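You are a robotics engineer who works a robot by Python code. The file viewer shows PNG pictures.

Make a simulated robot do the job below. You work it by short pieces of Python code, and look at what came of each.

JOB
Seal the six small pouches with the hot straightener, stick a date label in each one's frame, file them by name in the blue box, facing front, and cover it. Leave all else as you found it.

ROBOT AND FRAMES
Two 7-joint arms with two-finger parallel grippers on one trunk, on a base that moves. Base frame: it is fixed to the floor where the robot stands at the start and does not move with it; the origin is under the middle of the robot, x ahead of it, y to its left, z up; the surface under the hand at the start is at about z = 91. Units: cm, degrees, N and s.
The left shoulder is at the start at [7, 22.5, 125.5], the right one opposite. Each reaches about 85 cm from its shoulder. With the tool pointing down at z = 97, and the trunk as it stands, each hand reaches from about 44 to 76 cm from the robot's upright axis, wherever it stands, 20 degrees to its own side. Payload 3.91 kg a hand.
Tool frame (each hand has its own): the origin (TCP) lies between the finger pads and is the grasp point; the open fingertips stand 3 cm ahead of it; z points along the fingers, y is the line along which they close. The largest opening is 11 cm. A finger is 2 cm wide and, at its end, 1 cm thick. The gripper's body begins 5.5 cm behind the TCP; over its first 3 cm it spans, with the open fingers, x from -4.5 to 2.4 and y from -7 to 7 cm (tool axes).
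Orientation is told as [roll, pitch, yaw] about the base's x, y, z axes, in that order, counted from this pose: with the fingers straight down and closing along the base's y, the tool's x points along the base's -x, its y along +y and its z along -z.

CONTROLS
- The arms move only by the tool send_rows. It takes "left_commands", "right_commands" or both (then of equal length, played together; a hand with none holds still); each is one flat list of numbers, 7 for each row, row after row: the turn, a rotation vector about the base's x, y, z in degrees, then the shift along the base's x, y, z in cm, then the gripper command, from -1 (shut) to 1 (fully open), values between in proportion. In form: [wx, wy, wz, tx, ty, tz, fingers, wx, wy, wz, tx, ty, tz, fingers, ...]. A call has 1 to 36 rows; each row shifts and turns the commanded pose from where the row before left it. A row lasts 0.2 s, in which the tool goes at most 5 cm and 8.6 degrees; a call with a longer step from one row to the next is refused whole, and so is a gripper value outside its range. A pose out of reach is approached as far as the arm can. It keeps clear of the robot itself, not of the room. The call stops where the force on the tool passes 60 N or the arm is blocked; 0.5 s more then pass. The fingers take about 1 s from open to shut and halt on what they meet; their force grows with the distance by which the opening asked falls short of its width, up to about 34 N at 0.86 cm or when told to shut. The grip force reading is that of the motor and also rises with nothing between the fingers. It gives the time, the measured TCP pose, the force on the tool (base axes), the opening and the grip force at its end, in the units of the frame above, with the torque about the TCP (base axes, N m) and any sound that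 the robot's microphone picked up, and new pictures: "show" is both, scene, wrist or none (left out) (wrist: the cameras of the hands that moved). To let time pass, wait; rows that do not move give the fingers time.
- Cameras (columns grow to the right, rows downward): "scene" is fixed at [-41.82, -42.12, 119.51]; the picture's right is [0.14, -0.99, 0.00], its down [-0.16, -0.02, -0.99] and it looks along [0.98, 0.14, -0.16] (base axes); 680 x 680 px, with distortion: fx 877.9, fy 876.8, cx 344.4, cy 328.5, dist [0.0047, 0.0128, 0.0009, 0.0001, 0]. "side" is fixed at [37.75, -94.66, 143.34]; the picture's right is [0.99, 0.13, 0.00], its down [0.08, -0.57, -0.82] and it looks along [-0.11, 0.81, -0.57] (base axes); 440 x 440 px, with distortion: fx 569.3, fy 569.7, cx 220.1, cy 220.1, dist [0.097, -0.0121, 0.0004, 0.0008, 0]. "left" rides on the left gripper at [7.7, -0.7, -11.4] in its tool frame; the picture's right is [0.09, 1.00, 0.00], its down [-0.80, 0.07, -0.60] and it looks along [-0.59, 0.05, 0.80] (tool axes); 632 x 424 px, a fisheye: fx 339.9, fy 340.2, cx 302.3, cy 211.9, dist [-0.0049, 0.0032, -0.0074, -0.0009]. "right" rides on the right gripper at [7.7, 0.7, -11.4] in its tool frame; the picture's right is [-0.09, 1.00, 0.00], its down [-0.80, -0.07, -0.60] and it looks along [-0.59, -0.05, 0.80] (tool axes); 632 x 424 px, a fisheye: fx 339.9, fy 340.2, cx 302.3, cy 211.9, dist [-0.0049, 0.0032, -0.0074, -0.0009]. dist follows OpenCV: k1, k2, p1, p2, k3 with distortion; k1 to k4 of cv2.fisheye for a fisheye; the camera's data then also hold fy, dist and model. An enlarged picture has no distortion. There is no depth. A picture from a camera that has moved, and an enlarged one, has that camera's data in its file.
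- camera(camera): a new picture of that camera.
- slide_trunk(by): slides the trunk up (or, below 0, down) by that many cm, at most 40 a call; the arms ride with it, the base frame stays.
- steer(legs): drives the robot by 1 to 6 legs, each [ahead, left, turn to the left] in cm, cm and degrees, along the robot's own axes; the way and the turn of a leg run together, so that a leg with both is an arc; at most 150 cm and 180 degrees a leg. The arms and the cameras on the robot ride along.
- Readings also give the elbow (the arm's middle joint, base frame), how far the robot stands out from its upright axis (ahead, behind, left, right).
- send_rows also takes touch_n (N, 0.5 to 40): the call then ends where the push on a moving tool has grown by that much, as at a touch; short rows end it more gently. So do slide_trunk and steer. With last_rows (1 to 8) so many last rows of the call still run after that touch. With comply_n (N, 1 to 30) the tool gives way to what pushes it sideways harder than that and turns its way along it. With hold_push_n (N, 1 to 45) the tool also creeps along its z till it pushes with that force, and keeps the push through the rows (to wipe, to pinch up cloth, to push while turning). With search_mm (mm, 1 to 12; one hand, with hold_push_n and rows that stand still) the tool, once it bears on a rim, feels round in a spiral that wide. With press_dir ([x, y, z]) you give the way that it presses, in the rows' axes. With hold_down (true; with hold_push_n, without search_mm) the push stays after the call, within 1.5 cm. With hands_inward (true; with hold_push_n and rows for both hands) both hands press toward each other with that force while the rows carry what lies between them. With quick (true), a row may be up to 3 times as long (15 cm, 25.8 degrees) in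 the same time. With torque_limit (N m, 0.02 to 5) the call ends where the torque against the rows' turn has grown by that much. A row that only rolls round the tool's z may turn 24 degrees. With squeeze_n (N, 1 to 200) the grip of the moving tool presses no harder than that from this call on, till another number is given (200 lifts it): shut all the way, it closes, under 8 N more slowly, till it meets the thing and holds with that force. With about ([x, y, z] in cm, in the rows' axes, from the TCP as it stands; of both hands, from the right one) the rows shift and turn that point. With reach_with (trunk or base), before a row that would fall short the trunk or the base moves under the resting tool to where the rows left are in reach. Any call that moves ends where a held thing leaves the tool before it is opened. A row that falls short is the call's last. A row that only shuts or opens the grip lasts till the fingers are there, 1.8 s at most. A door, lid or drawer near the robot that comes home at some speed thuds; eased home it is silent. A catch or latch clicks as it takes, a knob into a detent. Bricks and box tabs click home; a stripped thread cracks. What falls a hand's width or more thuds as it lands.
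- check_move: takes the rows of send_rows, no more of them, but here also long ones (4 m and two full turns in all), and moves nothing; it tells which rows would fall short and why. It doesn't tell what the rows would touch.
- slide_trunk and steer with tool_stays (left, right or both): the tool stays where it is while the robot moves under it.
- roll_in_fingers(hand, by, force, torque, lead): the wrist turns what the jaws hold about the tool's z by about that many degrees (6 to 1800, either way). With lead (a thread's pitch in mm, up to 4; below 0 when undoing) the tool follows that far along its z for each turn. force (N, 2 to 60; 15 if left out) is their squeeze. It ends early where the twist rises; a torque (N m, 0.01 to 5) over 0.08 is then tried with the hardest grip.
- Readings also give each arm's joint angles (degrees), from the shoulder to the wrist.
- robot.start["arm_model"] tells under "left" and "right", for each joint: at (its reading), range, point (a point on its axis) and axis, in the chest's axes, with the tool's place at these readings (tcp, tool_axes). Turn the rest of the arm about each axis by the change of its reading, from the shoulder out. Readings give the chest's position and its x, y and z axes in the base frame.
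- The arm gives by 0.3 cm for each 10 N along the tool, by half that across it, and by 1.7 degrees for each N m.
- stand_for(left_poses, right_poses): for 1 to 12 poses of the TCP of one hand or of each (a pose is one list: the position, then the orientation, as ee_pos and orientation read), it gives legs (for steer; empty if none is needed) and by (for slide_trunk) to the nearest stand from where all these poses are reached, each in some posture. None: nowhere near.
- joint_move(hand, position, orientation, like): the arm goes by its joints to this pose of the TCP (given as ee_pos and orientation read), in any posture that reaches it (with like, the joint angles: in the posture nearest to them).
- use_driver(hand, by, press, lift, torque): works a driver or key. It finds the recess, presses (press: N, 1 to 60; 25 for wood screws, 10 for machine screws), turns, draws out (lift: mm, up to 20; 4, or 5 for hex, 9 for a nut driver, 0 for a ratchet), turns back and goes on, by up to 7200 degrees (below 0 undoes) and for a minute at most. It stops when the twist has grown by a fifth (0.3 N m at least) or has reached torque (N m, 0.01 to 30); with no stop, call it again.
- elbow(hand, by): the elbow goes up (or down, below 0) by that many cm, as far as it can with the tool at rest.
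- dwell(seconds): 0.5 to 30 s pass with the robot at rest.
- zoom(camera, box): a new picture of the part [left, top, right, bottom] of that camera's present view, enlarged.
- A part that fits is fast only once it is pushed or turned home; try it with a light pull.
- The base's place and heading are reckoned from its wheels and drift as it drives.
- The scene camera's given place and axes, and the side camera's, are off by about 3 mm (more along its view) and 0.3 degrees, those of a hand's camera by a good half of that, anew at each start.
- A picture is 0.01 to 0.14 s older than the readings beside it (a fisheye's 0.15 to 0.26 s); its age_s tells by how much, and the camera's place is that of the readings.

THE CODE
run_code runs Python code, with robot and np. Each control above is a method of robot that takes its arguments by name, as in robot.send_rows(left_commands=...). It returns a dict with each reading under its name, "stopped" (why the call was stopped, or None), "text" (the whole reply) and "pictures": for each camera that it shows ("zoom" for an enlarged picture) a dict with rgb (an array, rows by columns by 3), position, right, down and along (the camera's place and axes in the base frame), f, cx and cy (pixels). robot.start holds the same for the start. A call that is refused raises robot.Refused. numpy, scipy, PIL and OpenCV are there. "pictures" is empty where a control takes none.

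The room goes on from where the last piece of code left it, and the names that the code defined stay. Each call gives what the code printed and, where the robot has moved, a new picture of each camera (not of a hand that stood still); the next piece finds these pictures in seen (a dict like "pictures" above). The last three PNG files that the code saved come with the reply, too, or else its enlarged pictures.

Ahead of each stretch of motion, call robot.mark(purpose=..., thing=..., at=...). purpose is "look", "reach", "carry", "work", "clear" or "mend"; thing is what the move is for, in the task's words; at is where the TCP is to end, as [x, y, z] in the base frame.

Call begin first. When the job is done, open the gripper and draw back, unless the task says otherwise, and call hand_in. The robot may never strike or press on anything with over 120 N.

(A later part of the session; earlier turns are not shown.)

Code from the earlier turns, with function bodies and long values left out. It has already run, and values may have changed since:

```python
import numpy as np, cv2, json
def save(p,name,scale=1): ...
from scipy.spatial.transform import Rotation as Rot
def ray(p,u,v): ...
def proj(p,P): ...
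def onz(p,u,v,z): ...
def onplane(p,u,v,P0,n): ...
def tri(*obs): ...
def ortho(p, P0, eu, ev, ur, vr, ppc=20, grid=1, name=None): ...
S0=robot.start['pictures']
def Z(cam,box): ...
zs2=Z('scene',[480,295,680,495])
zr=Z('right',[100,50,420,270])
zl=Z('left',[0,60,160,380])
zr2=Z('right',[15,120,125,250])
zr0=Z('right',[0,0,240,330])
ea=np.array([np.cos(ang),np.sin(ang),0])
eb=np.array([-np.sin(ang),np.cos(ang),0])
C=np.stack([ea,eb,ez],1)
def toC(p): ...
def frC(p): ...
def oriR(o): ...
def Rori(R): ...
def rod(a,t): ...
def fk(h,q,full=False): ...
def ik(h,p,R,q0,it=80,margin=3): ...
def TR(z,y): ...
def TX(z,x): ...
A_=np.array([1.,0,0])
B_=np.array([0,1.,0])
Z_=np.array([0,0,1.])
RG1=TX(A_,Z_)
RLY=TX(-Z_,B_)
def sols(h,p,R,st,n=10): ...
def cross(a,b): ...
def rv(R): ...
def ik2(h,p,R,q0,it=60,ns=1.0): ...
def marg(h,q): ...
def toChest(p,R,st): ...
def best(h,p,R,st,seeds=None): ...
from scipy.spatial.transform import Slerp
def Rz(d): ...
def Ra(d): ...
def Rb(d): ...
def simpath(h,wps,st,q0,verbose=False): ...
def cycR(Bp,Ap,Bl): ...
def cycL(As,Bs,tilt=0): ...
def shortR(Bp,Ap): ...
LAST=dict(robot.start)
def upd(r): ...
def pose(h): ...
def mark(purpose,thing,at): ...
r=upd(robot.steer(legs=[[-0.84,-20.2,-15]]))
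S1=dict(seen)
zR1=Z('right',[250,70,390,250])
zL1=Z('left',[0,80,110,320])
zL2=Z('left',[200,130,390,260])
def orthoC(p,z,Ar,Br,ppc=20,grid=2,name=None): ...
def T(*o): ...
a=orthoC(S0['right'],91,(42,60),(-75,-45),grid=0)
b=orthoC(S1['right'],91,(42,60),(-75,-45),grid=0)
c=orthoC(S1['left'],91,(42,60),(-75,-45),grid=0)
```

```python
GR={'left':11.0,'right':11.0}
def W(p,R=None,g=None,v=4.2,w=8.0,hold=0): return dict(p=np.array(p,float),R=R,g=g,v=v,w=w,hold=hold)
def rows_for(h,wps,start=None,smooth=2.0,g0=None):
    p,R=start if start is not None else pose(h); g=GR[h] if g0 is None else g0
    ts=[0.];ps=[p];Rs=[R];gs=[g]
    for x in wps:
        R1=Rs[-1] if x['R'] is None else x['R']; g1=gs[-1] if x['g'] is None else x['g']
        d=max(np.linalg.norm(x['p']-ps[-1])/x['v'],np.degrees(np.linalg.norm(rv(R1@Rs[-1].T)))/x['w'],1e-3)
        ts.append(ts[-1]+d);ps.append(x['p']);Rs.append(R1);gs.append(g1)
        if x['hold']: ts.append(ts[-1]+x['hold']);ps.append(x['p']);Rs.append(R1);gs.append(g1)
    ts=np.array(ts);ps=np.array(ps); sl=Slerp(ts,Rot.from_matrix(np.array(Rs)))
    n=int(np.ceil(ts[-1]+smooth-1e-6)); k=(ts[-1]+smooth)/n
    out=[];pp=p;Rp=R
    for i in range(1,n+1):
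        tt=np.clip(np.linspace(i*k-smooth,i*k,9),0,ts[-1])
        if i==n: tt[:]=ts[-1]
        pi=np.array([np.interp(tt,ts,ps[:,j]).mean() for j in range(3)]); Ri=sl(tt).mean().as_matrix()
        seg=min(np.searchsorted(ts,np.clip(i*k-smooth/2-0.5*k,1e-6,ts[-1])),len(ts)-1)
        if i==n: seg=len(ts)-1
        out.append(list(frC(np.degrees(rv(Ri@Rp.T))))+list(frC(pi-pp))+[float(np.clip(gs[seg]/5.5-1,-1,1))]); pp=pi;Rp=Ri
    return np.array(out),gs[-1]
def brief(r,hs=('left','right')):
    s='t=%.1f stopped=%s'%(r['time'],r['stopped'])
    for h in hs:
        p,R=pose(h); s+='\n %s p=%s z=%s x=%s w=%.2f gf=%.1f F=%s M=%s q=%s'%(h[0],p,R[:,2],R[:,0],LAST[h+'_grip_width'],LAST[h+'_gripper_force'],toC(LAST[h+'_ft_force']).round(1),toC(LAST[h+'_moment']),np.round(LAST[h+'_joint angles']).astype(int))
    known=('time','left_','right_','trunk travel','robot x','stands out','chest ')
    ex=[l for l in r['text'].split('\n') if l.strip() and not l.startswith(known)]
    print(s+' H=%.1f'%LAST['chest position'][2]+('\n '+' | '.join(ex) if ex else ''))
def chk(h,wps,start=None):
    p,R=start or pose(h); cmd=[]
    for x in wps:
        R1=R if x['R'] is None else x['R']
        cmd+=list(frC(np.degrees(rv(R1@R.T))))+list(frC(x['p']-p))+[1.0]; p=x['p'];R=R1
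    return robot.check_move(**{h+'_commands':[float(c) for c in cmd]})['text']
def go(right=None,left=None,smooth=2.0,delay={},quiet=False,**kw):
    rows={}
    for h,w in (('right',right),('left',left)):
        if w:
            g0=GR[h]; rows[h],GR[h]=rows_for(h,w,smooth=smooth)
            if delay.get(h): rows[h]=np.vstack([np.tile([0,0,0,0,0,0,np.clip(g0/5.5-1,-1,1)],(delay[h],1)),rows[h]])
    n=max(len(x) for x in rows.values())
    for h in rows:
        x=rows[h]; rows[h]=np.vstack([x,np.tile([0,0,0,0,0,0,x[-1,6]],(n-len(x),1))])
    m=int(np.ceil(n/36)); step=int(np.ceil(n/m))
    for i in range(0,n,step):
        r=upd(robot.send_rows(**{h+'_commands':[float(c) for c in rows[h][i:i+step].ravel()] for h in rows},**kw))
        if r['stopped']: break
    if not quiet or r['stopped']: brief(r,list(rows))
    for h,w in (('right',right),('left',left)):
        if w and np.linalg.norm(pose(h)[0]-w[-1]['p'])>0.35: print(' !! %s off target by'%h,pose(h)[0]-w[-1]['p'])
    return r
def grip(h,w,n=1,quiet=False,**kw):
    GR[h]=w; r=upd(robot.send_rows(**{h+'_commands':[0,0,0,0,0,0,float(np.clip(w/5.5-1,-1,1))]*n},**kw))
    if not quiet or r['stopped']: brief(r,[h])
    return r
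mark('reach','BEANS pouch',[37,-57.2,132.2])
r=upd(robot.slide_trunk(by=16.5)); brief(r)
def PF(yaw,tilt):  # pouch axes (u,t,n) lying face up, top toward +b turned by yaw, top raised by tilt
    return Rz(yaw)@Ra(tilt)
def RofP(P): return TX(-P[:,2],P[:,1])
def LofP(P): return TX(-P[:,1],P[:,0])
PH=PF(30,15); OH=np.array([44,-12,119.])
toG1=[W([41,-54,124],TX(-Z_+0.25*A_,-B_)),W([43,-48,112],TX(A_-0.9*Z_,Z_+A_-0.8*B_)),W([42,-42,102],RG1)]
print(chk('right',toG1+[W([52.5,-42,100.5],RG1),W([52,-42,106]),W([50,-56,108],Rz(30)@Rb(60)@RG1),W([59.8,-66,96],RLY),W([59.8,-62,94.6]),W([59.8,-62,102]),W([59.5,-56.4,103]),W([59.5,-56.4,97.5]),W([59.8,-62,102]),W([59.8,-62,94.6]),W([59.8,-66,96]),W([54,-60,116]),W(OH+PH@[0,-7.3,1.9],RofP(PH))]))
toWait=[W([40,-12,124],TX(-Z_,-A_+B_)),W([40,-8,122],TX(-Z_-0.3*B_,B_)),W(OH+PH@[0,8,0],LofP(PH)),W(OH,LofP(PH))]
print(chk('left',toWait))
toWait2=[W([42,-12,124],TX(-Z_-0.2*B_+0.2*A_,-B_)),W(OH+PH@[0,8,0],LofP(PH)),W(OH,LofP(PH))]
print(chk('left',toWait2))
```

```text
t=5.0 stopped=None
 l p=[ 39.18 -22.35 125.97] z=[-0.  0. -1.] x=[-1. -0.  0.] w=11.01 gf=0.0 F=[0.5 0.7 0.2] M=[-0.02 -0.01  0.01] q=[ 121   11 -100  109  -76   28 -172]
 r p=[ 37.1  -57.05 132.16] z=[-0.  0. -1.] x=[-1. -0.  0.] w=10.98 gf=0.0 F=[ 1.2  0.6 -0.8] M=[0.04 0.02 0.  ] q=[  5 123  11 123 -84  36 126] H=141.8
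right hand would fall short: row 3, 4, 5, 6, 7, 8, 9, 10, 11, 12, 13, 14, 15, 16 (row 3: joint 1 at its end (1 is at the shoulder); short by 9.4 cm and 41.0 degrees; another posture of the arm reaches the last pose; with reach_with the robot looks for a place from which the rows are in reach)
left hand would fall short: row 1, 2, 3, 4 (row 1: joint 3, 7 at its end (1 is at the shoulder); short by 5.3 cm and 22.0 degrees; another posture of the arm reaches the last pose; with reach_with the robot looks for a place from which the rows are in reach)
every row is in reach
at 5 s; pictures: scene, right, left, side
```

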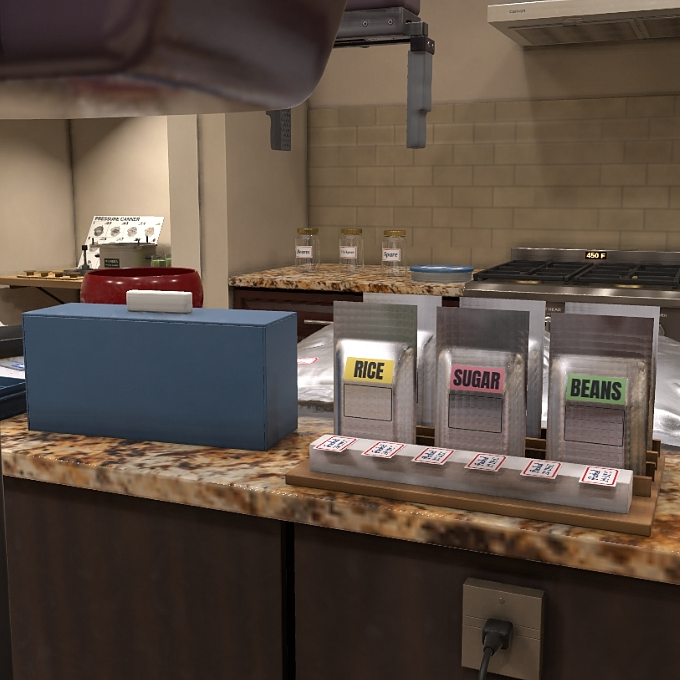

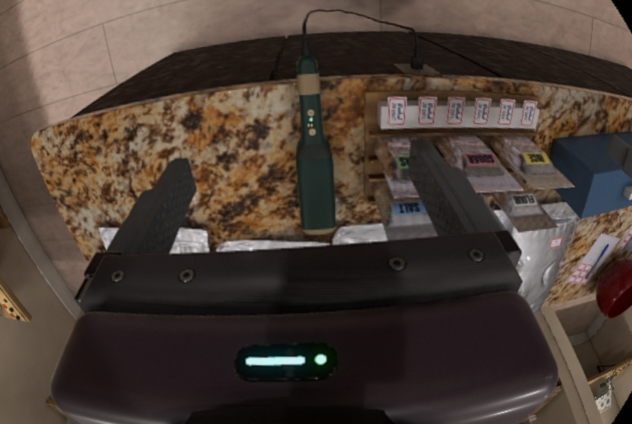

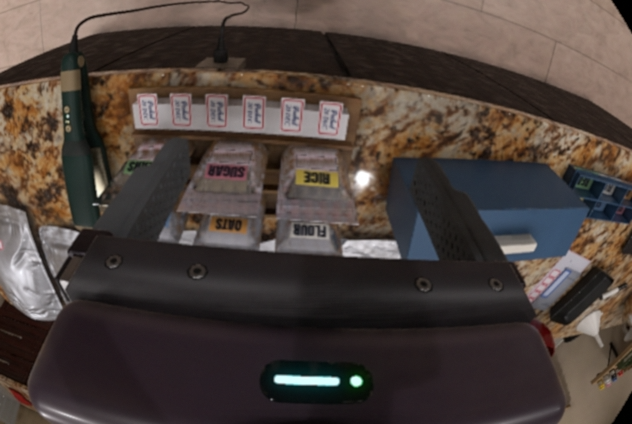

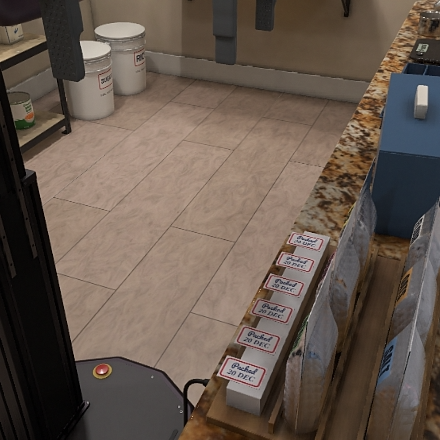

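```python
S2=dict(seen)
zB=Z('left',[555,150,632,235]); zL3=Z('left',[40,110,140,240]); zR2=Z('right',[270,130,370,250])
def stand():
    Rc=C.T@np.array(LAST['chest axes']).T; return toC(LAST['chest position']),Rc
def ikC(h,p,R,q0):
    o,Rc=stand(); return ik2(h,Rc.T@(np.array(p,float)-o),Rc.T@R,q0)
def fkC(h,q):
    o,Rc=stand(); p,R,P,Ax=fk(h,q,True); return o+Rc@p,Rc@R,o+P@Rc.T
qa=np.array(LAST['right_joint angles']); qb,e=ikC('right',[41,-42,103],RG1,[-25,48,-20,98,42,12,-135]); print(qb,e)
for s in np.linspace(0,1,9):
    p,R,P=fkC('right',qa+(qb-qa)*s); print(round(s,2),p,R[:,2],R[:,0],P[3])
```

```text
[ -24.75   40.19  -45.46  106.85   58.4    10.16 -152.12] 0.004703702512333211
0.0 [ 36.91 -56.86 132.19] [ 0. -0. -1.] [-1. -0. -0.] [  9.47 -67.46 158.44]
0.12 [ 41.19 -53.   125.99] [ 0.09  0.3  -0.95] [-0.77 -0.59 -0.26] [ 10.73 -70.11 153.4 ]
0.25 [ 44.57 -48.67 121.2 ] [ 0.2   0.55 -0.81] [-0.23 -0.78 -0.59] [ 11.28 -71.77 147.88]
0.38 [ 47.15 -44.87 117.68] [ 0.34  0.73 -0.6 ] [ 0.35 -0.69 -0.63] [ 11.06 -72.41 142.16]
0.5 [ 48.89 -42.28 114.92] [ 0.5   0.78 -0.37] [ 0.72 -0.61 -0.32] [ 10.07 -71.99 136.5 ]
0.62 [ 49.51 -41.09 112.31] [ 0.68  0.71 -0.16] [ 0.73 -0.66  0.16] [  8.36 -70.54 131.18]
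0.75 [ 48.63 -41.04 109.42] [ 0.84  0.54 -0.02] [ 0.44 -0.67  0.6 ] [  6.05 -68.11 126.46]
0.88 [ 45.86 -41.57 106.2 ] [0.96 0.29 0.03] [ 0.1  -0.44  0.89] [  3.29 -64.79 122.53]
1.0 [ 41.01 -42.   102.99] [1. 0. 0.] [-0. -0.  1.] [  0.29 -60.71 119.57]
at 5 s; pictures: 038_zoom.png, 039_zoom.png, 040_zoom.png
```

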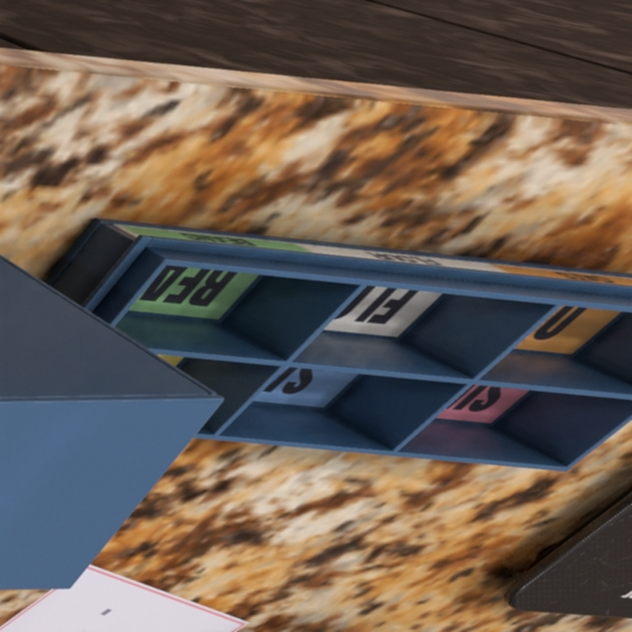

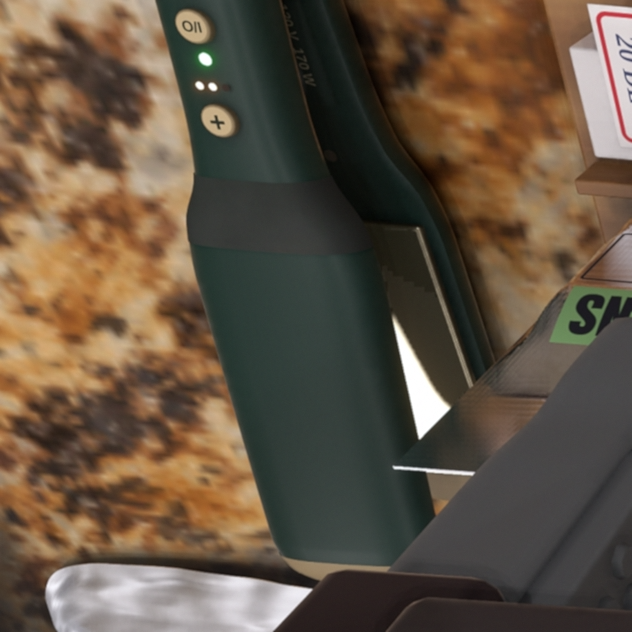

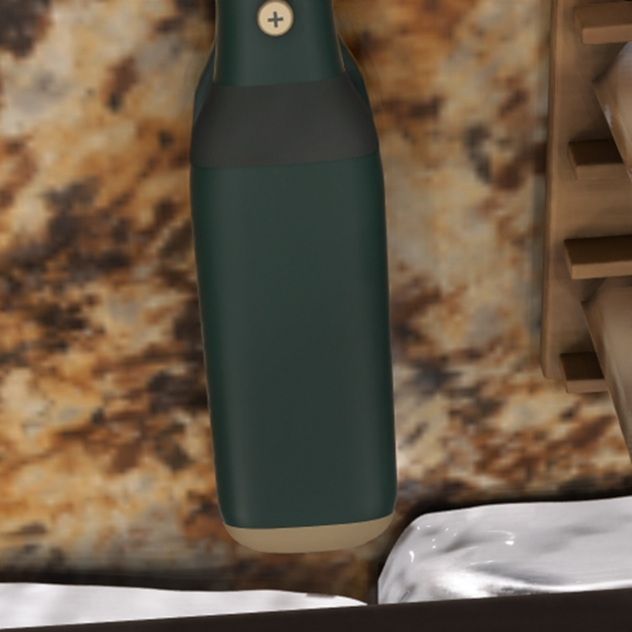

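```python
print('+',T((zR2,275,18),(zL3,218,121)),T((zR2,275,18),(zL3,218,121),(zR1,304,440),(zL1,170,298)))
print('plate corner',T((zL3,420,227),(zL1,347,343)),T((zL3,420,227),(zr2,399,163)),T((zL3,420,227),(zL1,347,343),(zr2,399,163)))
for z in (92.3,92.6): print(z,toC(onz(zL3,420,227,z)),toC(onz(zL3,473,384,z)))
# upper arm: top line from hinge through buttons
for nm,uv,z in [('tipL',(394,515),98.8),('tipR',(226,527),98.8),('tipM',(310,527),99.6),('tipEnd',(310,553),99.2),('bandL',(380,153),97.0),('bandR',(191,166),97.0),('bandM',(286,164),97.8)]: print(nm,toC(onz(zR2,*uv,z)))
o=onplane(zL3,340,563,frC([0,-56.4,0]),eb); print('tip top by L',toC(o), toC(onplane(zL3,265,251,frC([0,-56.4,0]),eb)))
for nm,uv in dict(FR=(152,250),x1f=(362,287),x2f=(560,306),x1m=(288,362),x2m=(476,382),x1b=(213,436),x2b=(397,452),BL=(567,467)).items(): print(nm,toC(onz(zB,*uv,94.8)))
for tgt in ([37,-30,108],[38,-24,106],[40,-22,105]):
    qb,e=ikC('right',tgt,RG1,[-25,48,-20,98,42,12,-135]); print(tgt,qb,e)
    print(np.array([fkC('right',qa+(qb-qa)*s)[0] for s in np.linspace(0,1,9)]).T)
for tgt in ([52.5,-19.3,100.5],[52.5,-19.3,106],[46,-19.3,101],[46,-25,106],[45,-35,106],[47,-45,106]):
    print(tgt,*ikC('right',tgt,RG1,[-25,48,-20,98,42,12,-135]))
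```

```text
+ (array([ 49.3 , -56.42,  96.79]), [0.02, 0.02]) (array([ 49.27, -56.41,  96.85]), [0.03, 0.03, 0.1, 0.09])
plate corner (array([ 54.49, -53.58,  93.01]), [0.02, 0.02]) (array([ 51.79, -50.  ,  98.22]), [0.01, 0.01]) (array([ 54.66, -53.87,  92.8 ]), [0.12, 0.06, 0.16])
92.3 [ 54.84 -54.08  92.3 ] [ 61.91 -54.09  92.3 ]
92.6 [ 54.69 -53.87  92.6 ] [ 61.71 -53.88  92.6 ]
tipL [ 66.1  -53.64  98.8 ]
tipR [ 66.14 -59.21  98.8 ]
tipM [ 65.72 -56.43  99.6 ]
tipEnd [ 67.17 -56.49  99.2 ]
bandL [ 53.72 -53.59  97.  ]
bandR [ 53.67 -59.22  97.  ]
bandM [ 53.42 -56.39  97.8 ]
tip top by L [ 65.69 -56.4   99.75] [ 53.78 -56.4   97.12]
FR [49.36 30.02 94.8 ]
x1f [50.27 41.03 94.8 ]
x2f [50.37 51.08 94.8 ]
x1m [54.44 40.94 94.8 ]
x2m [54.7  51.07 94.8 ]
x1b [58.99 40.75 94.8 ]
x2b [59.1  50.97 94.8 ]
BL [59.23 60.64 94.8 ]
[37, -30, 108] [ -14.75   31.44  -69.69  113.79   73.74    6.56 -171.  ] 0.025679664241108957
[[ 36.91  40.84  43.64  45.52  46.52  46.47  45.05  41.95  37.01]
 [-56.86 -52.53 -46.96 -41.47 -37.02 -34.   -32.19 -31.06 -30.01]
 [132.19 124.91 119.53 116.12 114.11 112.71 111.28 109.61 107.99]]
[38, -24, 106] [  -6.79   20.62  -76.97  102.     78.46    4.07 -171.  ] 0.03170210670716702
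[[ 36.91  41.76  45.63  48.4   49.83  49.62  47.55  43.6   38.01]
 [-56.86 -52.89 -47.87 -42.88 -38.47 -34.62 -31.03 -27.48 -24.01]
 [132.19 125.1  119.67 115.69 112.62 109.99 107.78 106.3  105.98]]
[40, -22, 105] [  -7.1    15.44  -72.62   96.81   74.      5.01 -171.  ] 0.017799268997622814
[[ 36.91  42.03  46.24  49.36  51.07  51.05  49.12  45.33  40.01]
 [-56.86 -53.   -48.25 -43.55 -39.24 -35.14 -30.92 -26.47 -22.  ]
 [132.19 125.32 119.95 115.75 112.2  109.03 106.42 104.91 104.99]]
[52.5, -19.3, 100.5] [  10.33    4.43  -70.22   68.92   67.37   -2.47 -155.82] 0.006896089067043096
[52.5, -19.3, 106] [  13.3     9.24  -73.93   81.99   70.34  -10.51 -162.8 ] 0.010329342738767908
[46, -19.3, 101] [   0.27    6.53  -69.21   78.77   69.67    3.69 -162.95] 0.009089125187648176
[46, -25, 106] [  -0.47   19.8   -68.97   97.93   69.42   -2.37 -167.61] 0.0125558601916126
[45, -35, 106] [ -10.42   34.81  -57.66  107.7    62.57    0.44 -160.55] 0.008177684622887345
[47, -45, 106] [ -17.79   45.84  -42.44  108.22   53.74    1.58 -147.68] 0.0038430120559790563
at 5 s; pictures: none, as the robot has not moved
```

```python
qb,e=ikC('right',[37,-42,105],RG1,[-25,48,-20,98,42,12,-135]); print(qb,e)
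print(np.array([fkC('right',qa+(qb-qa)*s)[0] for s in np.linspace(0,1,9)]).T)
LW=OH+PH@[0,9,0]
mark('reach','small pouch (to take it over)',LW)
r=go(left=[W([42,-12,124],TX(-Z_-0.2*B_+0.2*A_,-B_),g=3.0),W(LW,LofP(PH))])
mark('reach','BEANS pouch',[37,-42,105])
r=upd(robot.joint_move(hand='right',position=[float(x) for x in frC([37,-42,105])],orientation=[float(x) for x in Rori(C@RG1)],like=[float(x) for x in qb])); brief(r)
```

```text
[ -32.48   42.85  -44.93  113.69   61.42   12.92 -154.77] 0.005832568377135082
[[ 36.91  40.59  43.12  44.84  45.88  46.08  45.    42.11  37.01]
 [-56.86 -52.53 -47.54 -43.04 -39.92 -38.58 -38.9  -40.32 -42.  ]
 [132.19 125.42 120.27 116.76 114.4  112.46 110.32 107.74 104.99]]
t=12.0 stopped=None
 l p=[ 39.63  -4.26 121.54] z=[ 0.48 -0.84 -0.26] x=[0.87 0.5  0.  ] w=3.03 gf=0.1 F=[ 0.2 -0.9  0.3] M=[ 0.   -0.01  0.02] q=[  80  100 -114  138    0   18  -32] H=141.8
 left joints allow a turn about the tool's z of: [140.0, -200.0]
solution.py:74: UserWarning: Gimbal lock detected. Setting third angle to zero since it is not possible to uniquely determine all angles.
t=18.4 stopped=None
 l p=[ 39.57  -4.32 121.55] z=[ 0.48 -0.84 -0.26] x=[0.87 0.5  0.  ] w=3.03 gf=0.0 F=[-0.4 -0.3 -0.5] M=[0.02 0.01 0.02] q=[  80  100 -114  138    0   18  -32]
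 r p=[ 37.01 -42.   105.09] z=[ 1.    0.   -0.01] x=[ 0.01 -0.    1.  ] w=10.98 gf=0.0 F=[-0.  -0.2  0.3] M=[-0.02 -0.04  0.02] q=[ -33   42  -44  114   60   13 -155] H=141.9
at 18 s; pictures: scene, right, left, side
```

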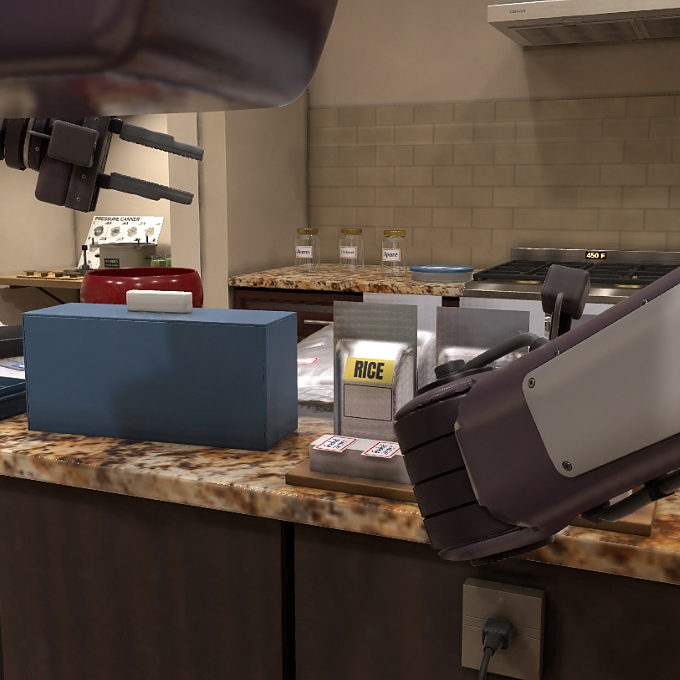

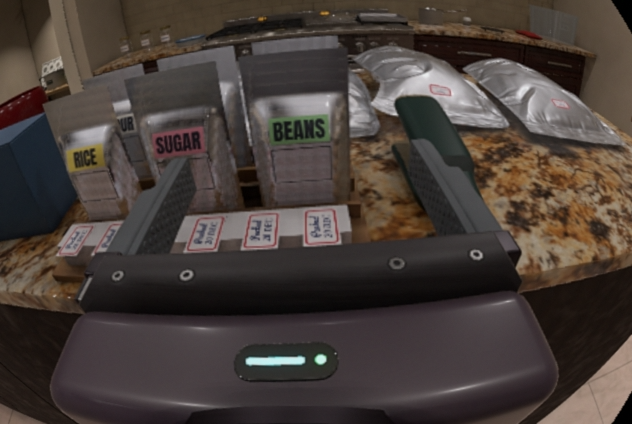

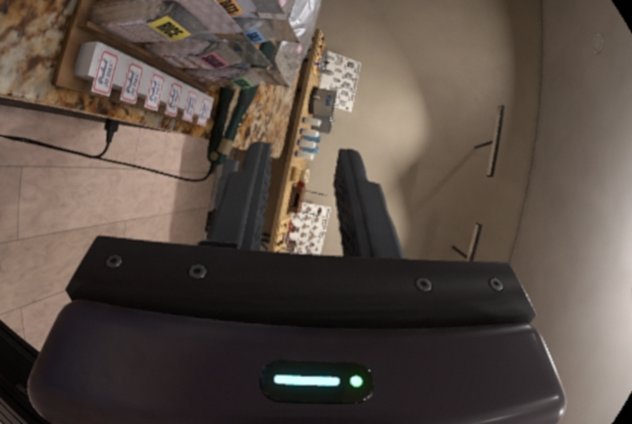

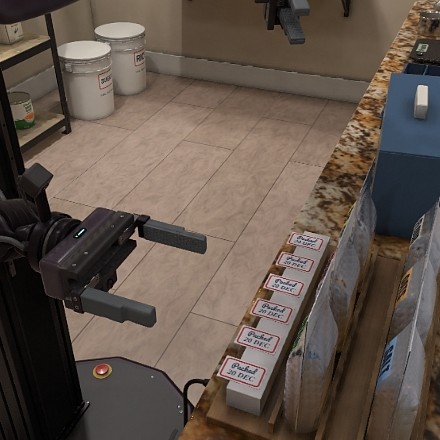

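```python
S3=dict(seen)
zR3=Z('right',[215,40,395,255]); zs4=Z('side',[0,150,230,340])
def route(Bp,Ap=52.5):
    return [W([45,Bp,101],RG1),W([Ap,Bp,100.5],RG1),W([Ap-0.3,Bp,106]),W([47,min(Bp-4,-30),107]),W([49,-56,108],Rz(20)@Rb(45)@RG1),W([58,-66,100],Rz(-15)@RLY),W([60.3,-67,95.5],RLY),W([60.3,-62.9,94.6]),W([60.3,-62.9,103]),W([60.3,-56.4,104],Ra(10)@RLY),W([60.3,-56.9,97.5]),W([60.3,-62.9,103],RLY),W([60.3,-62.9,94.6]),W([60.3,-67,96]),W([54,-60,116]),W(OH+PH@[0,-7.3,1.9],RofP(PH))]
for Bp in (-42,-30.6,-19.3): print(Bp,chk('right',route(Bp)))
```

```text
-42 every row is in reach
-30.6 every row is in reach
-19.3 every row is in reach
at 18 s; pictures: scene, side, 044_zoom.png, 045_zoom.png
```

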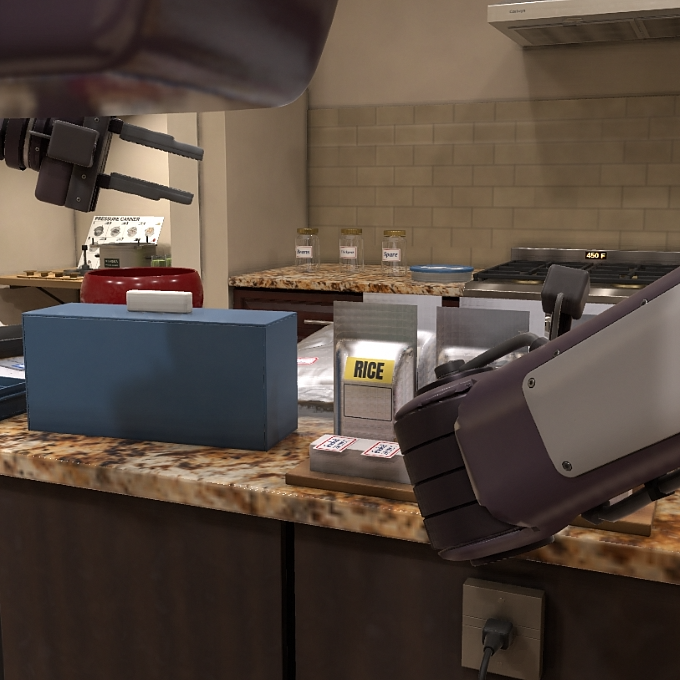

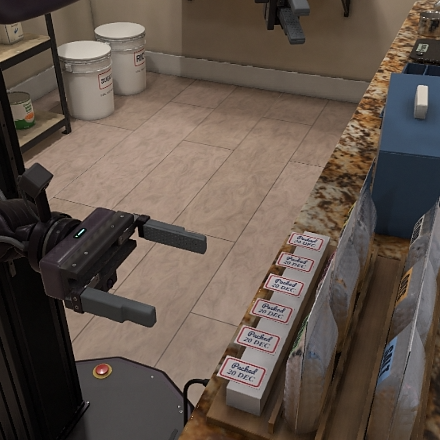

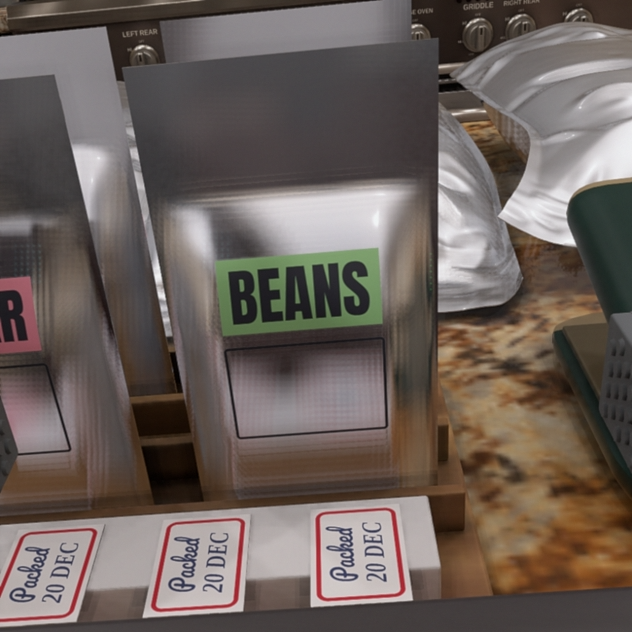

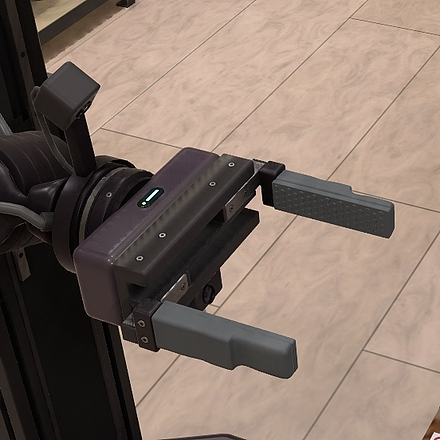

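```python
def onA(p,u,v,A): return toC(onplane(p,u,v,frC([A,0,0]),ea))
def onB(p,u,v,B): return toC(onplane(p,u,v,frC([0,B,0]),eb))
def onZ(p,u,v,z): return toC(onz(p,u,v,z))
print('TL',onA(zR3,123,68,54.4),'TR',onA(zR3,438,39,54.4))
print('TR tri',T((zR3,438,39),(zL3,393,467)),T((zR3,438,39),(zL1,246,586)),T((zR3,438,39),(zr2,321,459)),T((zR3,438,39),(zs2,591,78)))
print('frame',[onA(zR3,*uv,52.75) for uv in [(226,350),(385,338),(387,428),(237,438)]])
print('L6 BL',T((zR3,310,511),(zL1,523,309)),'L6 BR',T((zR3,399,504),(zL1,463,305)), onZ(zR3,310,511,95),onZ(zR3,399,504,95))
print('plate tip corner',onZ(zR3,566,327,92.7),onZ(zR3,606,395,92.7), 'upper tip',onB(zR3,578,189,-54.2))
print('side cam sees finger tip', toC(onplane(zs4,395,205,frC([0,-42+5.5,0]),eb)),toC(onplane(zs4,391,238,frC([0,-42+5.5,0]),eb)))
zl4=Z('left',[240,130,410,270])
```

```text
TL [ 54.4  -36.78 107.87] TR [ 54.4  -45.96 107.81]
TR tri (array([ 54.39, -46.11, 107.94]), [0.2, 0.2]) (array([ 54.3 , -46.03, 108.03]), [0.21, 0.21]) (array([ 54.24, -46.13, 108.04]), [0.28, 0.28]) (array([ 58.67, -46.44, 107.11]), [0.01, 0.01])
frame [array([ 52.75, -38.73,  99.42]), array([ 52.75, -44.01,  99.4 ]), array([ 52.75, -43.95,  95.94]), array([ 52.75, -38.63,  95.99])]
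L6 BL (array([ 49.69, -41.2 ,  94.96]), [0.14, 0.14]) L6 BR (array([ 49.68, -44.16,  95.  ]), [0.14, 0.14]) [ 49.43 -41.15  95.  ] [ 49.47 -44.09  95.  ]
plate tip corner [ 66.14 -53.43  92.7 ] [ 59.38 -53.61  92.7 ] upper tip [ 69.08 -54.2   98.36]
side cam sees finger tip [ 40.62 -36.5  106.53] [ 40.34 -36.5  104.09]
at 18 s; pictures: 050_zoom.png
```

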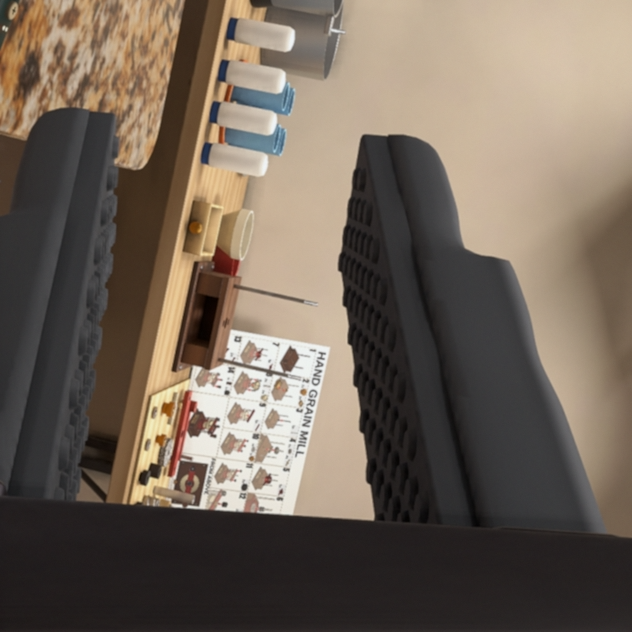

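```python
def toolcam(p,h,ps=None):
    o,R=ps or pose(h); q=dict(p); Rw=C@R; ow=frC(o)
    q['position']=Rw.T@(p['position']-ow)
    for k in('right','down','along'): q[k]=Rw.T@p[k]
    return q
tl=toolcam(zl4,'left'); print(tl['position'],tl['along'])
for uv in [(115,114),(361,135),(88,112),(390,135)]: print(onplane(tl,*uv,[1,0,0],A_))
zf1=Z('right',[160,140,220,200]); zf2=Z('right',[395,125,455,185])
```

```text
[  7.93  -0.64 -11.57] [-0.59  0.05  0.8 ]
[ 1.   -1.52  3.12]
[1.   1.75 3.09]
[ 1.   -1.87  3.12]
[1.   2.15 3.17]
at 18 s; pictures: 051_zoom.png, 052_zoom.png
```

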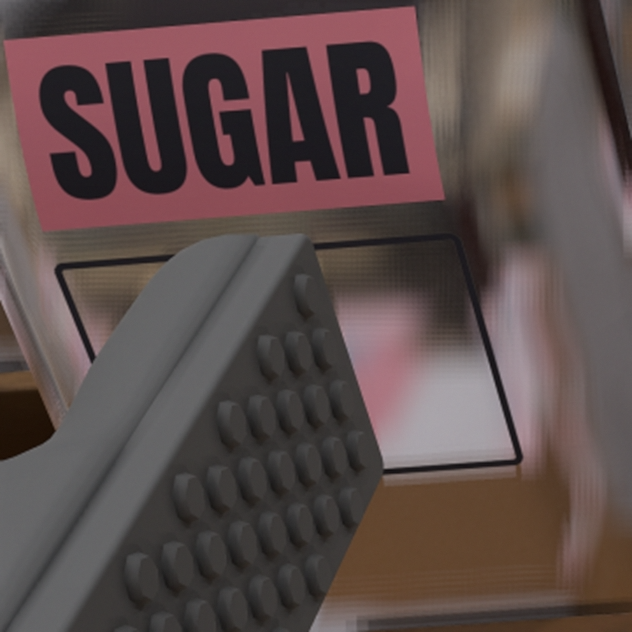

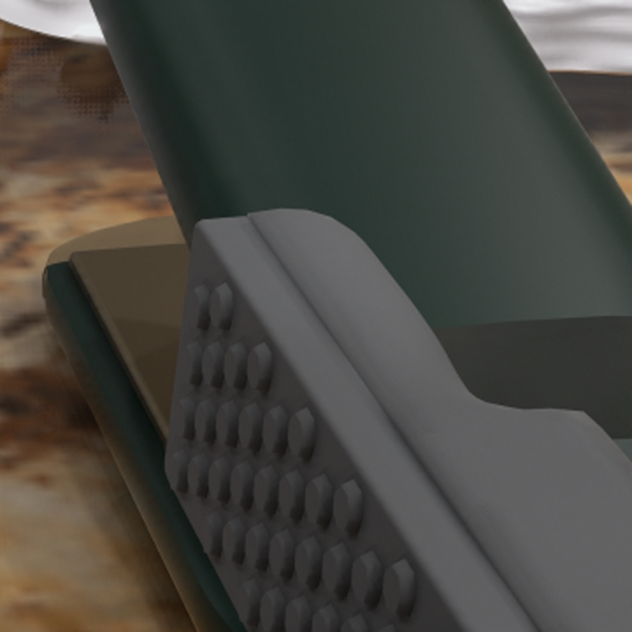

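```python
t1=toolcam(zf1,'right'); t2=toolcam(zf2,'right'); print(t1['position'],t1['along'])
print(onplane(t1,308,236,[1,0,0],A_),onplane(t2,196,222,[1,0,0],A_),onplane(t1,383,470,[-1,0,0],A_),onplane(t2,165,470,[-1,0,0],A_))
print(onplane(t1,308,236,[0,0,3],Z_),onplane(t2,196,222,[0,0,3],Z_),onplane(t1,383,470,[0,0,3],Z_),onplane(t2,165,470,[0,0,3],Z_))
print('plate far corner',onZ(zf2,70,253,92.7), T((zf2,70,253),(zL1,398,428))[1])
print(LAST['right_orientation'],LAST['right_ee_pos'],LAST['robot x, y, heading'])
```

```text
[  7.5    0.68 -11.56] [-0.59 -0.05  0.8 ]
[ 1.   -5.31  2.21] [1.   5.05 2.17] [-1.   -5.47  2.55] [-1.    5.16  2.55]
[ 0.63 -5.65  3.  ] [0.61 5.32 3.  ] [-1.27 -5.67  3.  ] [-1.27  5.3   3.  ]
plate far corner [ 66.23 -53.29  92.7 ] [0.51, 0.51]
[-6.9, 89.7, 158.3] [24.88, -50.15, 105.09] [-3.52, -19.68, -14.7]
at 18 s; pictures: none, as the robot has not moved
```

```python
for p in (S3['right'],zR3,zf1,zf2,robot.camera(camera='right')['pictures']['right']): print(toC(p['position']),toC(p['along']).round(4))
for p in (S3['left'],zl4,robot.camera(camera='left')['pictures']['left']): print(toC(p['position']),toC(p['along']).round(4))
r=robot.camera(camera='right'); print(r.keys(), r['text'])
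for h in ('left','right'):
    p,R,_=fkC(h,np.array(LAST[h+'_joint angles'])); print(h,p,pose(h)[0])
print(toC(S1['right']['position'])-toC([21.07,-64.61,115.72]),toC(S1['left']['position'])-toC([32.09,-31.57,109.64]))
print(toC(S2['right']['position'])-[37.1,-57.05,132.16],toC(S2['left']['position'])-[39.18,-22.35,125.97])
```

```text
[ 25.5  -42.73 112.65] [ 0.8   0.06 -0.59]
[ 25.5  -42.73 112.65] [ 0.8   0.06 -0.59]
[ 25.5  -42.73 112.65] [ 0.8   0.06 -0.59]
[ 25.5  -42.73 112.65] [ 0.8   0.06 -0.59]
[ 25.5  -42.73 112.65] [ 0.8   0.06 -0.59]
[ 40.76   9.46 123.96] [-0.12 -0.98 -0.16]
[ 40.76   9.46 123.96] [-0.12 -0.98 -0.16]
[ 40.76   9.46 123.96] [-0.12 -0.98 -0.16]
dict_keys(['stopped', 'text', 'taken', 'pictures']) taken
left [ 39.3   -4.12 121.64] [ 39.57  -4.32 121.55]
right [ 36.81 -41.9  105.19] [ 37.01 -42.   105.09]
[-7.7   0.5  11.45] [-7.55 -0.73 11.46]
[-7.64  0.69 11.35] [-7.54 -0.51 11.52]
at 18 s; pictures: none, as the robot has not moved
```

```python
mark('reach','BEANS pouch',[52.3,-41.5,100.5])
r=go(right=[W([44,-41.5,100.8],RG1,g=10.3,v=3.5),W([52.3,-41.5,100.5],v=2.2)])
z=Z('side',[130,200,400,440])
```

```text
t=20.6 stopped=None
 r p=[ 52.37 -41.41 100.32] z=[ 1.   -0.01  0.  ] x=[-0. -0.  1.] w=10.30 gf=0.1 F=[-0.2 -0.3  0.2] M=[-0.05  0.02  0.02] q=[  -9   30  -41   90   46    8 -150] H=142.0
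 right joints allow a turn about the tool's z of: [240.0, -30.0]
at 21 s; pictures: scene, right, side, 057_zoom.png
```

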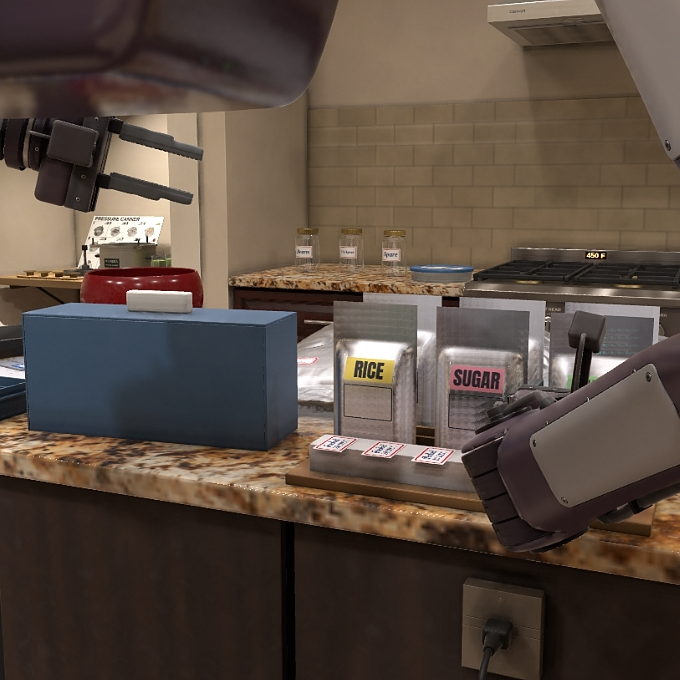

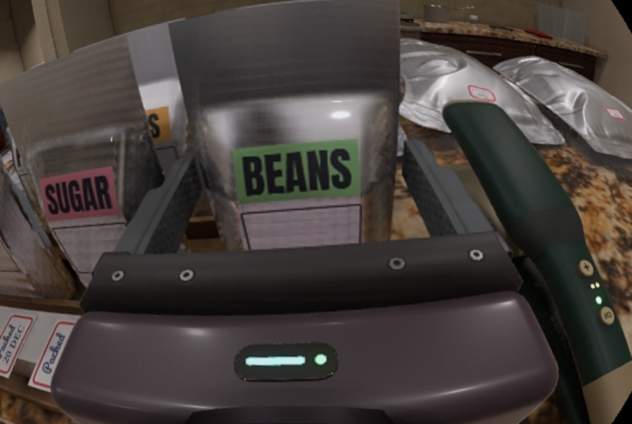

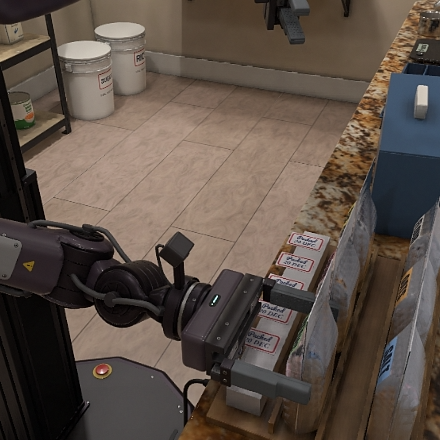

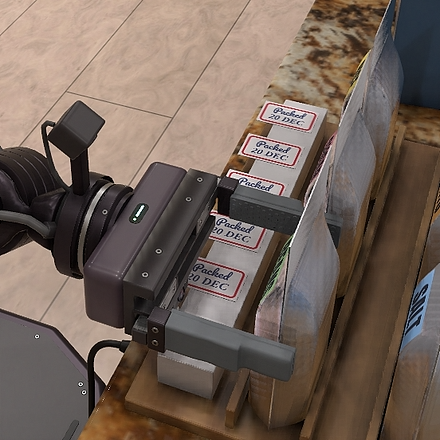

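```python
mark('work','BEANS pouch',[52.3,-41.5,100.5])
r=grip('right',0,squeeze_n=18)
mark('carry','BEANS pouch',[60.3,-67,95.5])
r=go(right=[W([52.3,-41.5,105.5],RG1,v=2.5)])
Sg=dict(robot.camera(camera='right')['pictures'])
z=Z('side',[180,170,400,440])
```

```text
t=21.8 stopped=None
 r p=[ 52.34 -41.44 100.35] z=[ 1.   -0.01  0.  ] x=[-0. -0.  1.] w=9.16 gf=17.2 F=[-0.8 -0.9  1.8] M=[-0.01  0.02  0.07] q=[  -9   30  -41   90   46    8 -150] H=142.0
 right joints allow a turn about the tool's z of: [240.0, -30.0]
t=23.3 stopped=None
 r p=[ 52.4  -41.67 105.53] z=[1. 0. 0.] x=[-0.  0.  1.] w=9.16 gf=16.2 F=[-0.1  0.1 -1.2] M=[0.01 0.03 0.03] q=[ -11   35  -40  102   45    1 -153] H=142.0
 right joints allow a turn about the tool's z of: [260.0, -30.0]
at 23 s; pictures: scene, right, side, 062_zoom.png
```

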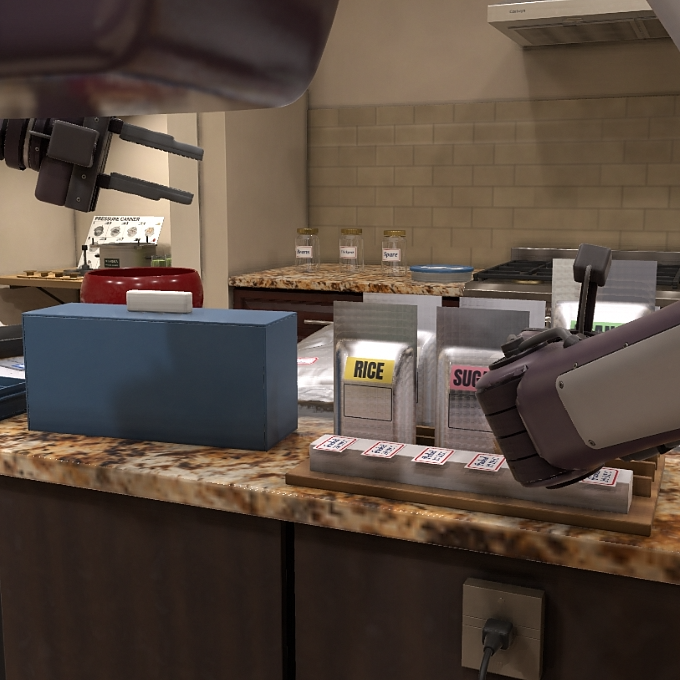

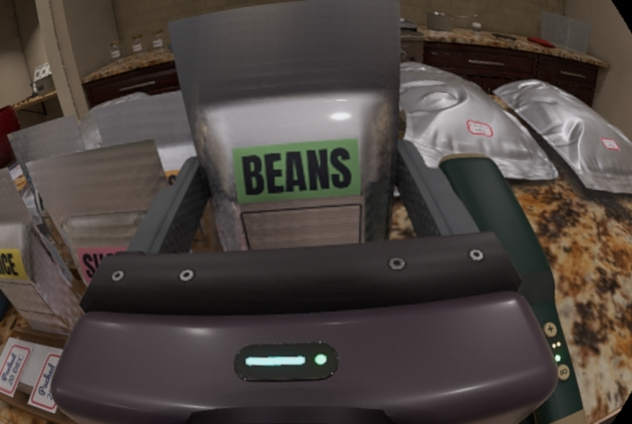

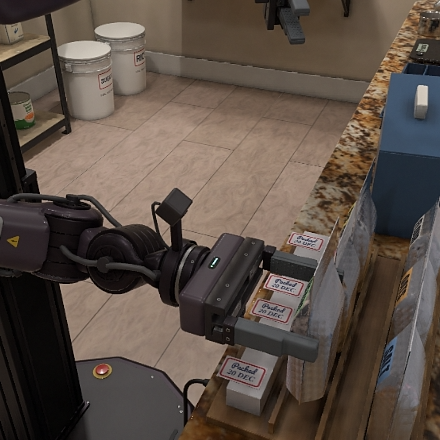

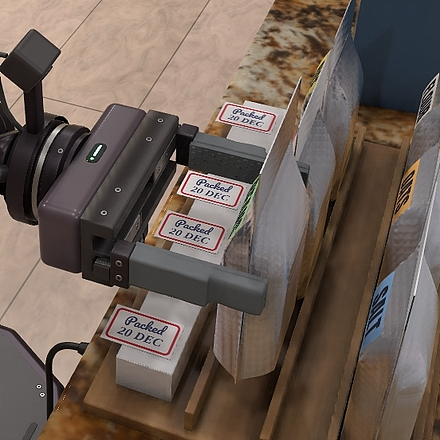

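```python
import itertools
def boxpts(x,y,z,step=1.2):
    g=[np.linspace(a,b,max(2,int(np.ceil((b-a)/step))+1)) for a,b in (x,y,z)]
    P=np.array(list(itertools.product(*g))); m=np.zeros(len(P),bool)
    for i,(a,b) in enumerate((x,y,z)): m|=(P[:,i]==a)|(P[:,i]==b)
    return P[m]
def handpts(w):
    s=max(5.8,w/2+1.6)
    return dict(fing=np.vstack([boxpts((-1,1),(w/2,w/2+1.1),(0,3)),boxpts((-1,1),(-w/2-1.1,-w/2),(0,3)),boxpts((-1,1),(w/2,w/2+1.6),(-5.5,0)),boxpts((-1,1),(-w/2-1.6,-w/2),(-5.5,0))]),
      body=np.vstack([boxpts((-2.4,2.4),(-s,s),(-7.5,-5.5)),boxpts((-4.5,2.4),(-5.8,5.8),(-10.5,-7.5)),boxpts((-4.2,4.2),(-4.2,4.2),(-23,-10.5),2)]),cam=boxpts((6.2,10.5),(-2.4,2.4),(-15,-10.3)))
RACK=dict(RICE=(54.4,-19.0),SUGAR=(54.4,-30.3),SALT=(63.4,-41.5),OATS=(63.4,-30.3),FLOUR=(63.4,-19.0))
FILED={}
def obstacles():
    o=dict(counter=((42,120),(-100,120),(60,91)),bar=((45.1,50.4),(-46,-15),(91,95.1)),rack=((44,67),(-47.5,-13.5),(91,93.5)),
      handle=((38,52),(-58,-54.5),(91,97.4)),head=((52,67.3),(-59.2,-53.4),(94.6,99.7)),low=((52,67.3),(-59.2,-53.4),(91,92.6)),cover=((51,62.5),(-7.8,24.5),(91,105.2)),knob=((55,59),(4,12.5),(105,107.3)),box=((50,59.7),(29.5,61),(91,94.9)))
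    for k,(a,b) in RACK.items(): o[k]=((a-1.7,a+1.7),(b-4.6,b+4.6),(91,103)); o[k+'top']=((a-0.2,a+0.2),(b-4.6,b+4.6),(91,107.9))
    for k,(a,b) in FILED.items(): o[k]=((a-1.7,a+1.7),(b-4.6,b+4.6),(91,102.5)); o[k+'top']=((a-0.2,a+0.2),(b-4.6,b+4.6),(91,107.4))
    return o
POUCH=np.vstack([boxpts((-4.6,4.6),(-4.2,0),(-0.05,0.05)),boxpts((-4.6,4.6),(-16,-6),(-0.3,0.3)),boxpts((-3.2,3.2),(-16,-6),(-1.7,1.7))])  # u,t,n
inR=np.stack([POUCH[:,1]+7.5,POUCH[:,0],2.1-POUCH[:,2]],1); inL=np.stack([POUCH[:,0],POUCH[:,2],-POUCH[:,1]],1)
def clear(h,wps,held=None,start=None,thr=2.0,w=None,smooth=2.0):
    rows,_=rows_for(h,wps,start=start,smooth=smooth); p,R=start or pose(h); res={}; ob=obstacles()
    for i,r in enumerate(rows):
        for s in range(2):
            wv=toC(np.radians(r[:3]))/2; p=p+toC(r[3:6])/2; R=Rot.from_rotvec(wv).as_matrix()@R
            parts=dict(_HP.setdefault(round(w or (r[6]+1)*5.5,1),None) or _HP.__setitem__(round(w or (r[6]+1)*5.5,1),handpts(w or (r[6]+1)*5.5)) or _HP[round(w or (r[6]+1)*5.5,1)])
            if held is not None: parts['held']=held
            for pn,P in parts.items():
                Q=p+P@R.T
                for on,b in ob.items():
                    b=np.array(b); d=np.linalg.norm(np.maximum(0,np.maximum(b[:,0]-Q,Q-b[:,1])),axis=1).min()
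                    if d<thr and d<res.get((pn,on),(9,))[0]: res[(pn,on)]=(round(float(d),1),i)
    return len(rows),res
_HP={}
def toJaws(Ap,Bp):
    return [W([51.5,-48,108.5],Rb(12)@RG1),W([54,-60,109],Rz(20)@Rb(45)@RG1),W([59,-69,102],Rz(-15)@RLY),W([60.4,-68.5,96.0],RLY,v=3)]
wp=toJaws(54.4,-41.5); print(clear('right',wp,inR,w=9.2),chk('right',wp))
```

```text
(20, {('fing', 'SUGARtop'): (1.6, 0), ('held', 'head'): (0.0, 3), ('held', 'counter'): (1.2, 19), ('fing', 'counter'): (2.0, 19)}) every row is in reach
at 23 s; pictures: scene, side
```

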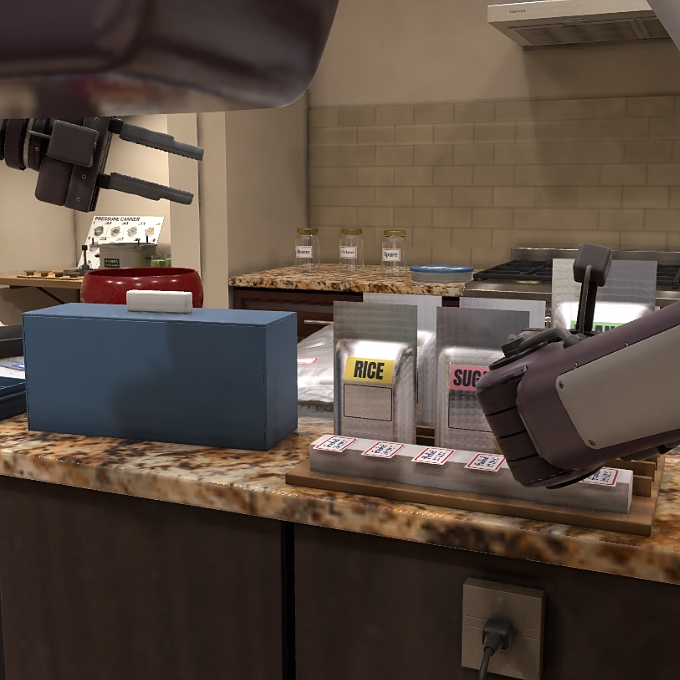

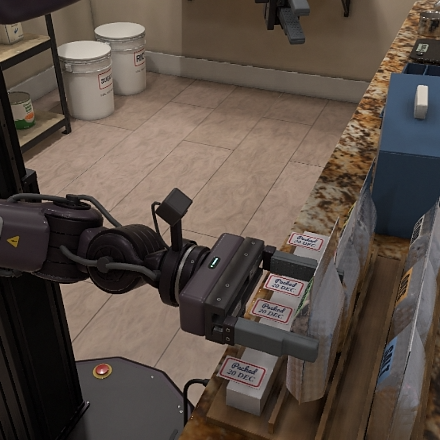

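```python
wp=[W([51.5,-47,110.5],Rb(12)@RG1),W([54,-60,111],Rz(20)@Rb(45)@RG1),W([59,-69,102],Rz(-15)@RLY),W([60.4,-68.5,96.0],RLY,v=3)]
c=clear('right',wp,inR,w=9.2); k=chk('right',wp); print(c,k)
if 'every' in k and min(v[0] for v in c[1].values())>0.8:
    r=go(right=wp)
```

```text
(20, {('fing', 'SUGARtop'): (1.5, 0), ('held', 'head'): (0.7, 16), ('held', 'counter'): (1.2, 19), ('fing', 'counter'): (2.0, 19)}) every row is in reach
at 23 s; pictures: scene, side
```

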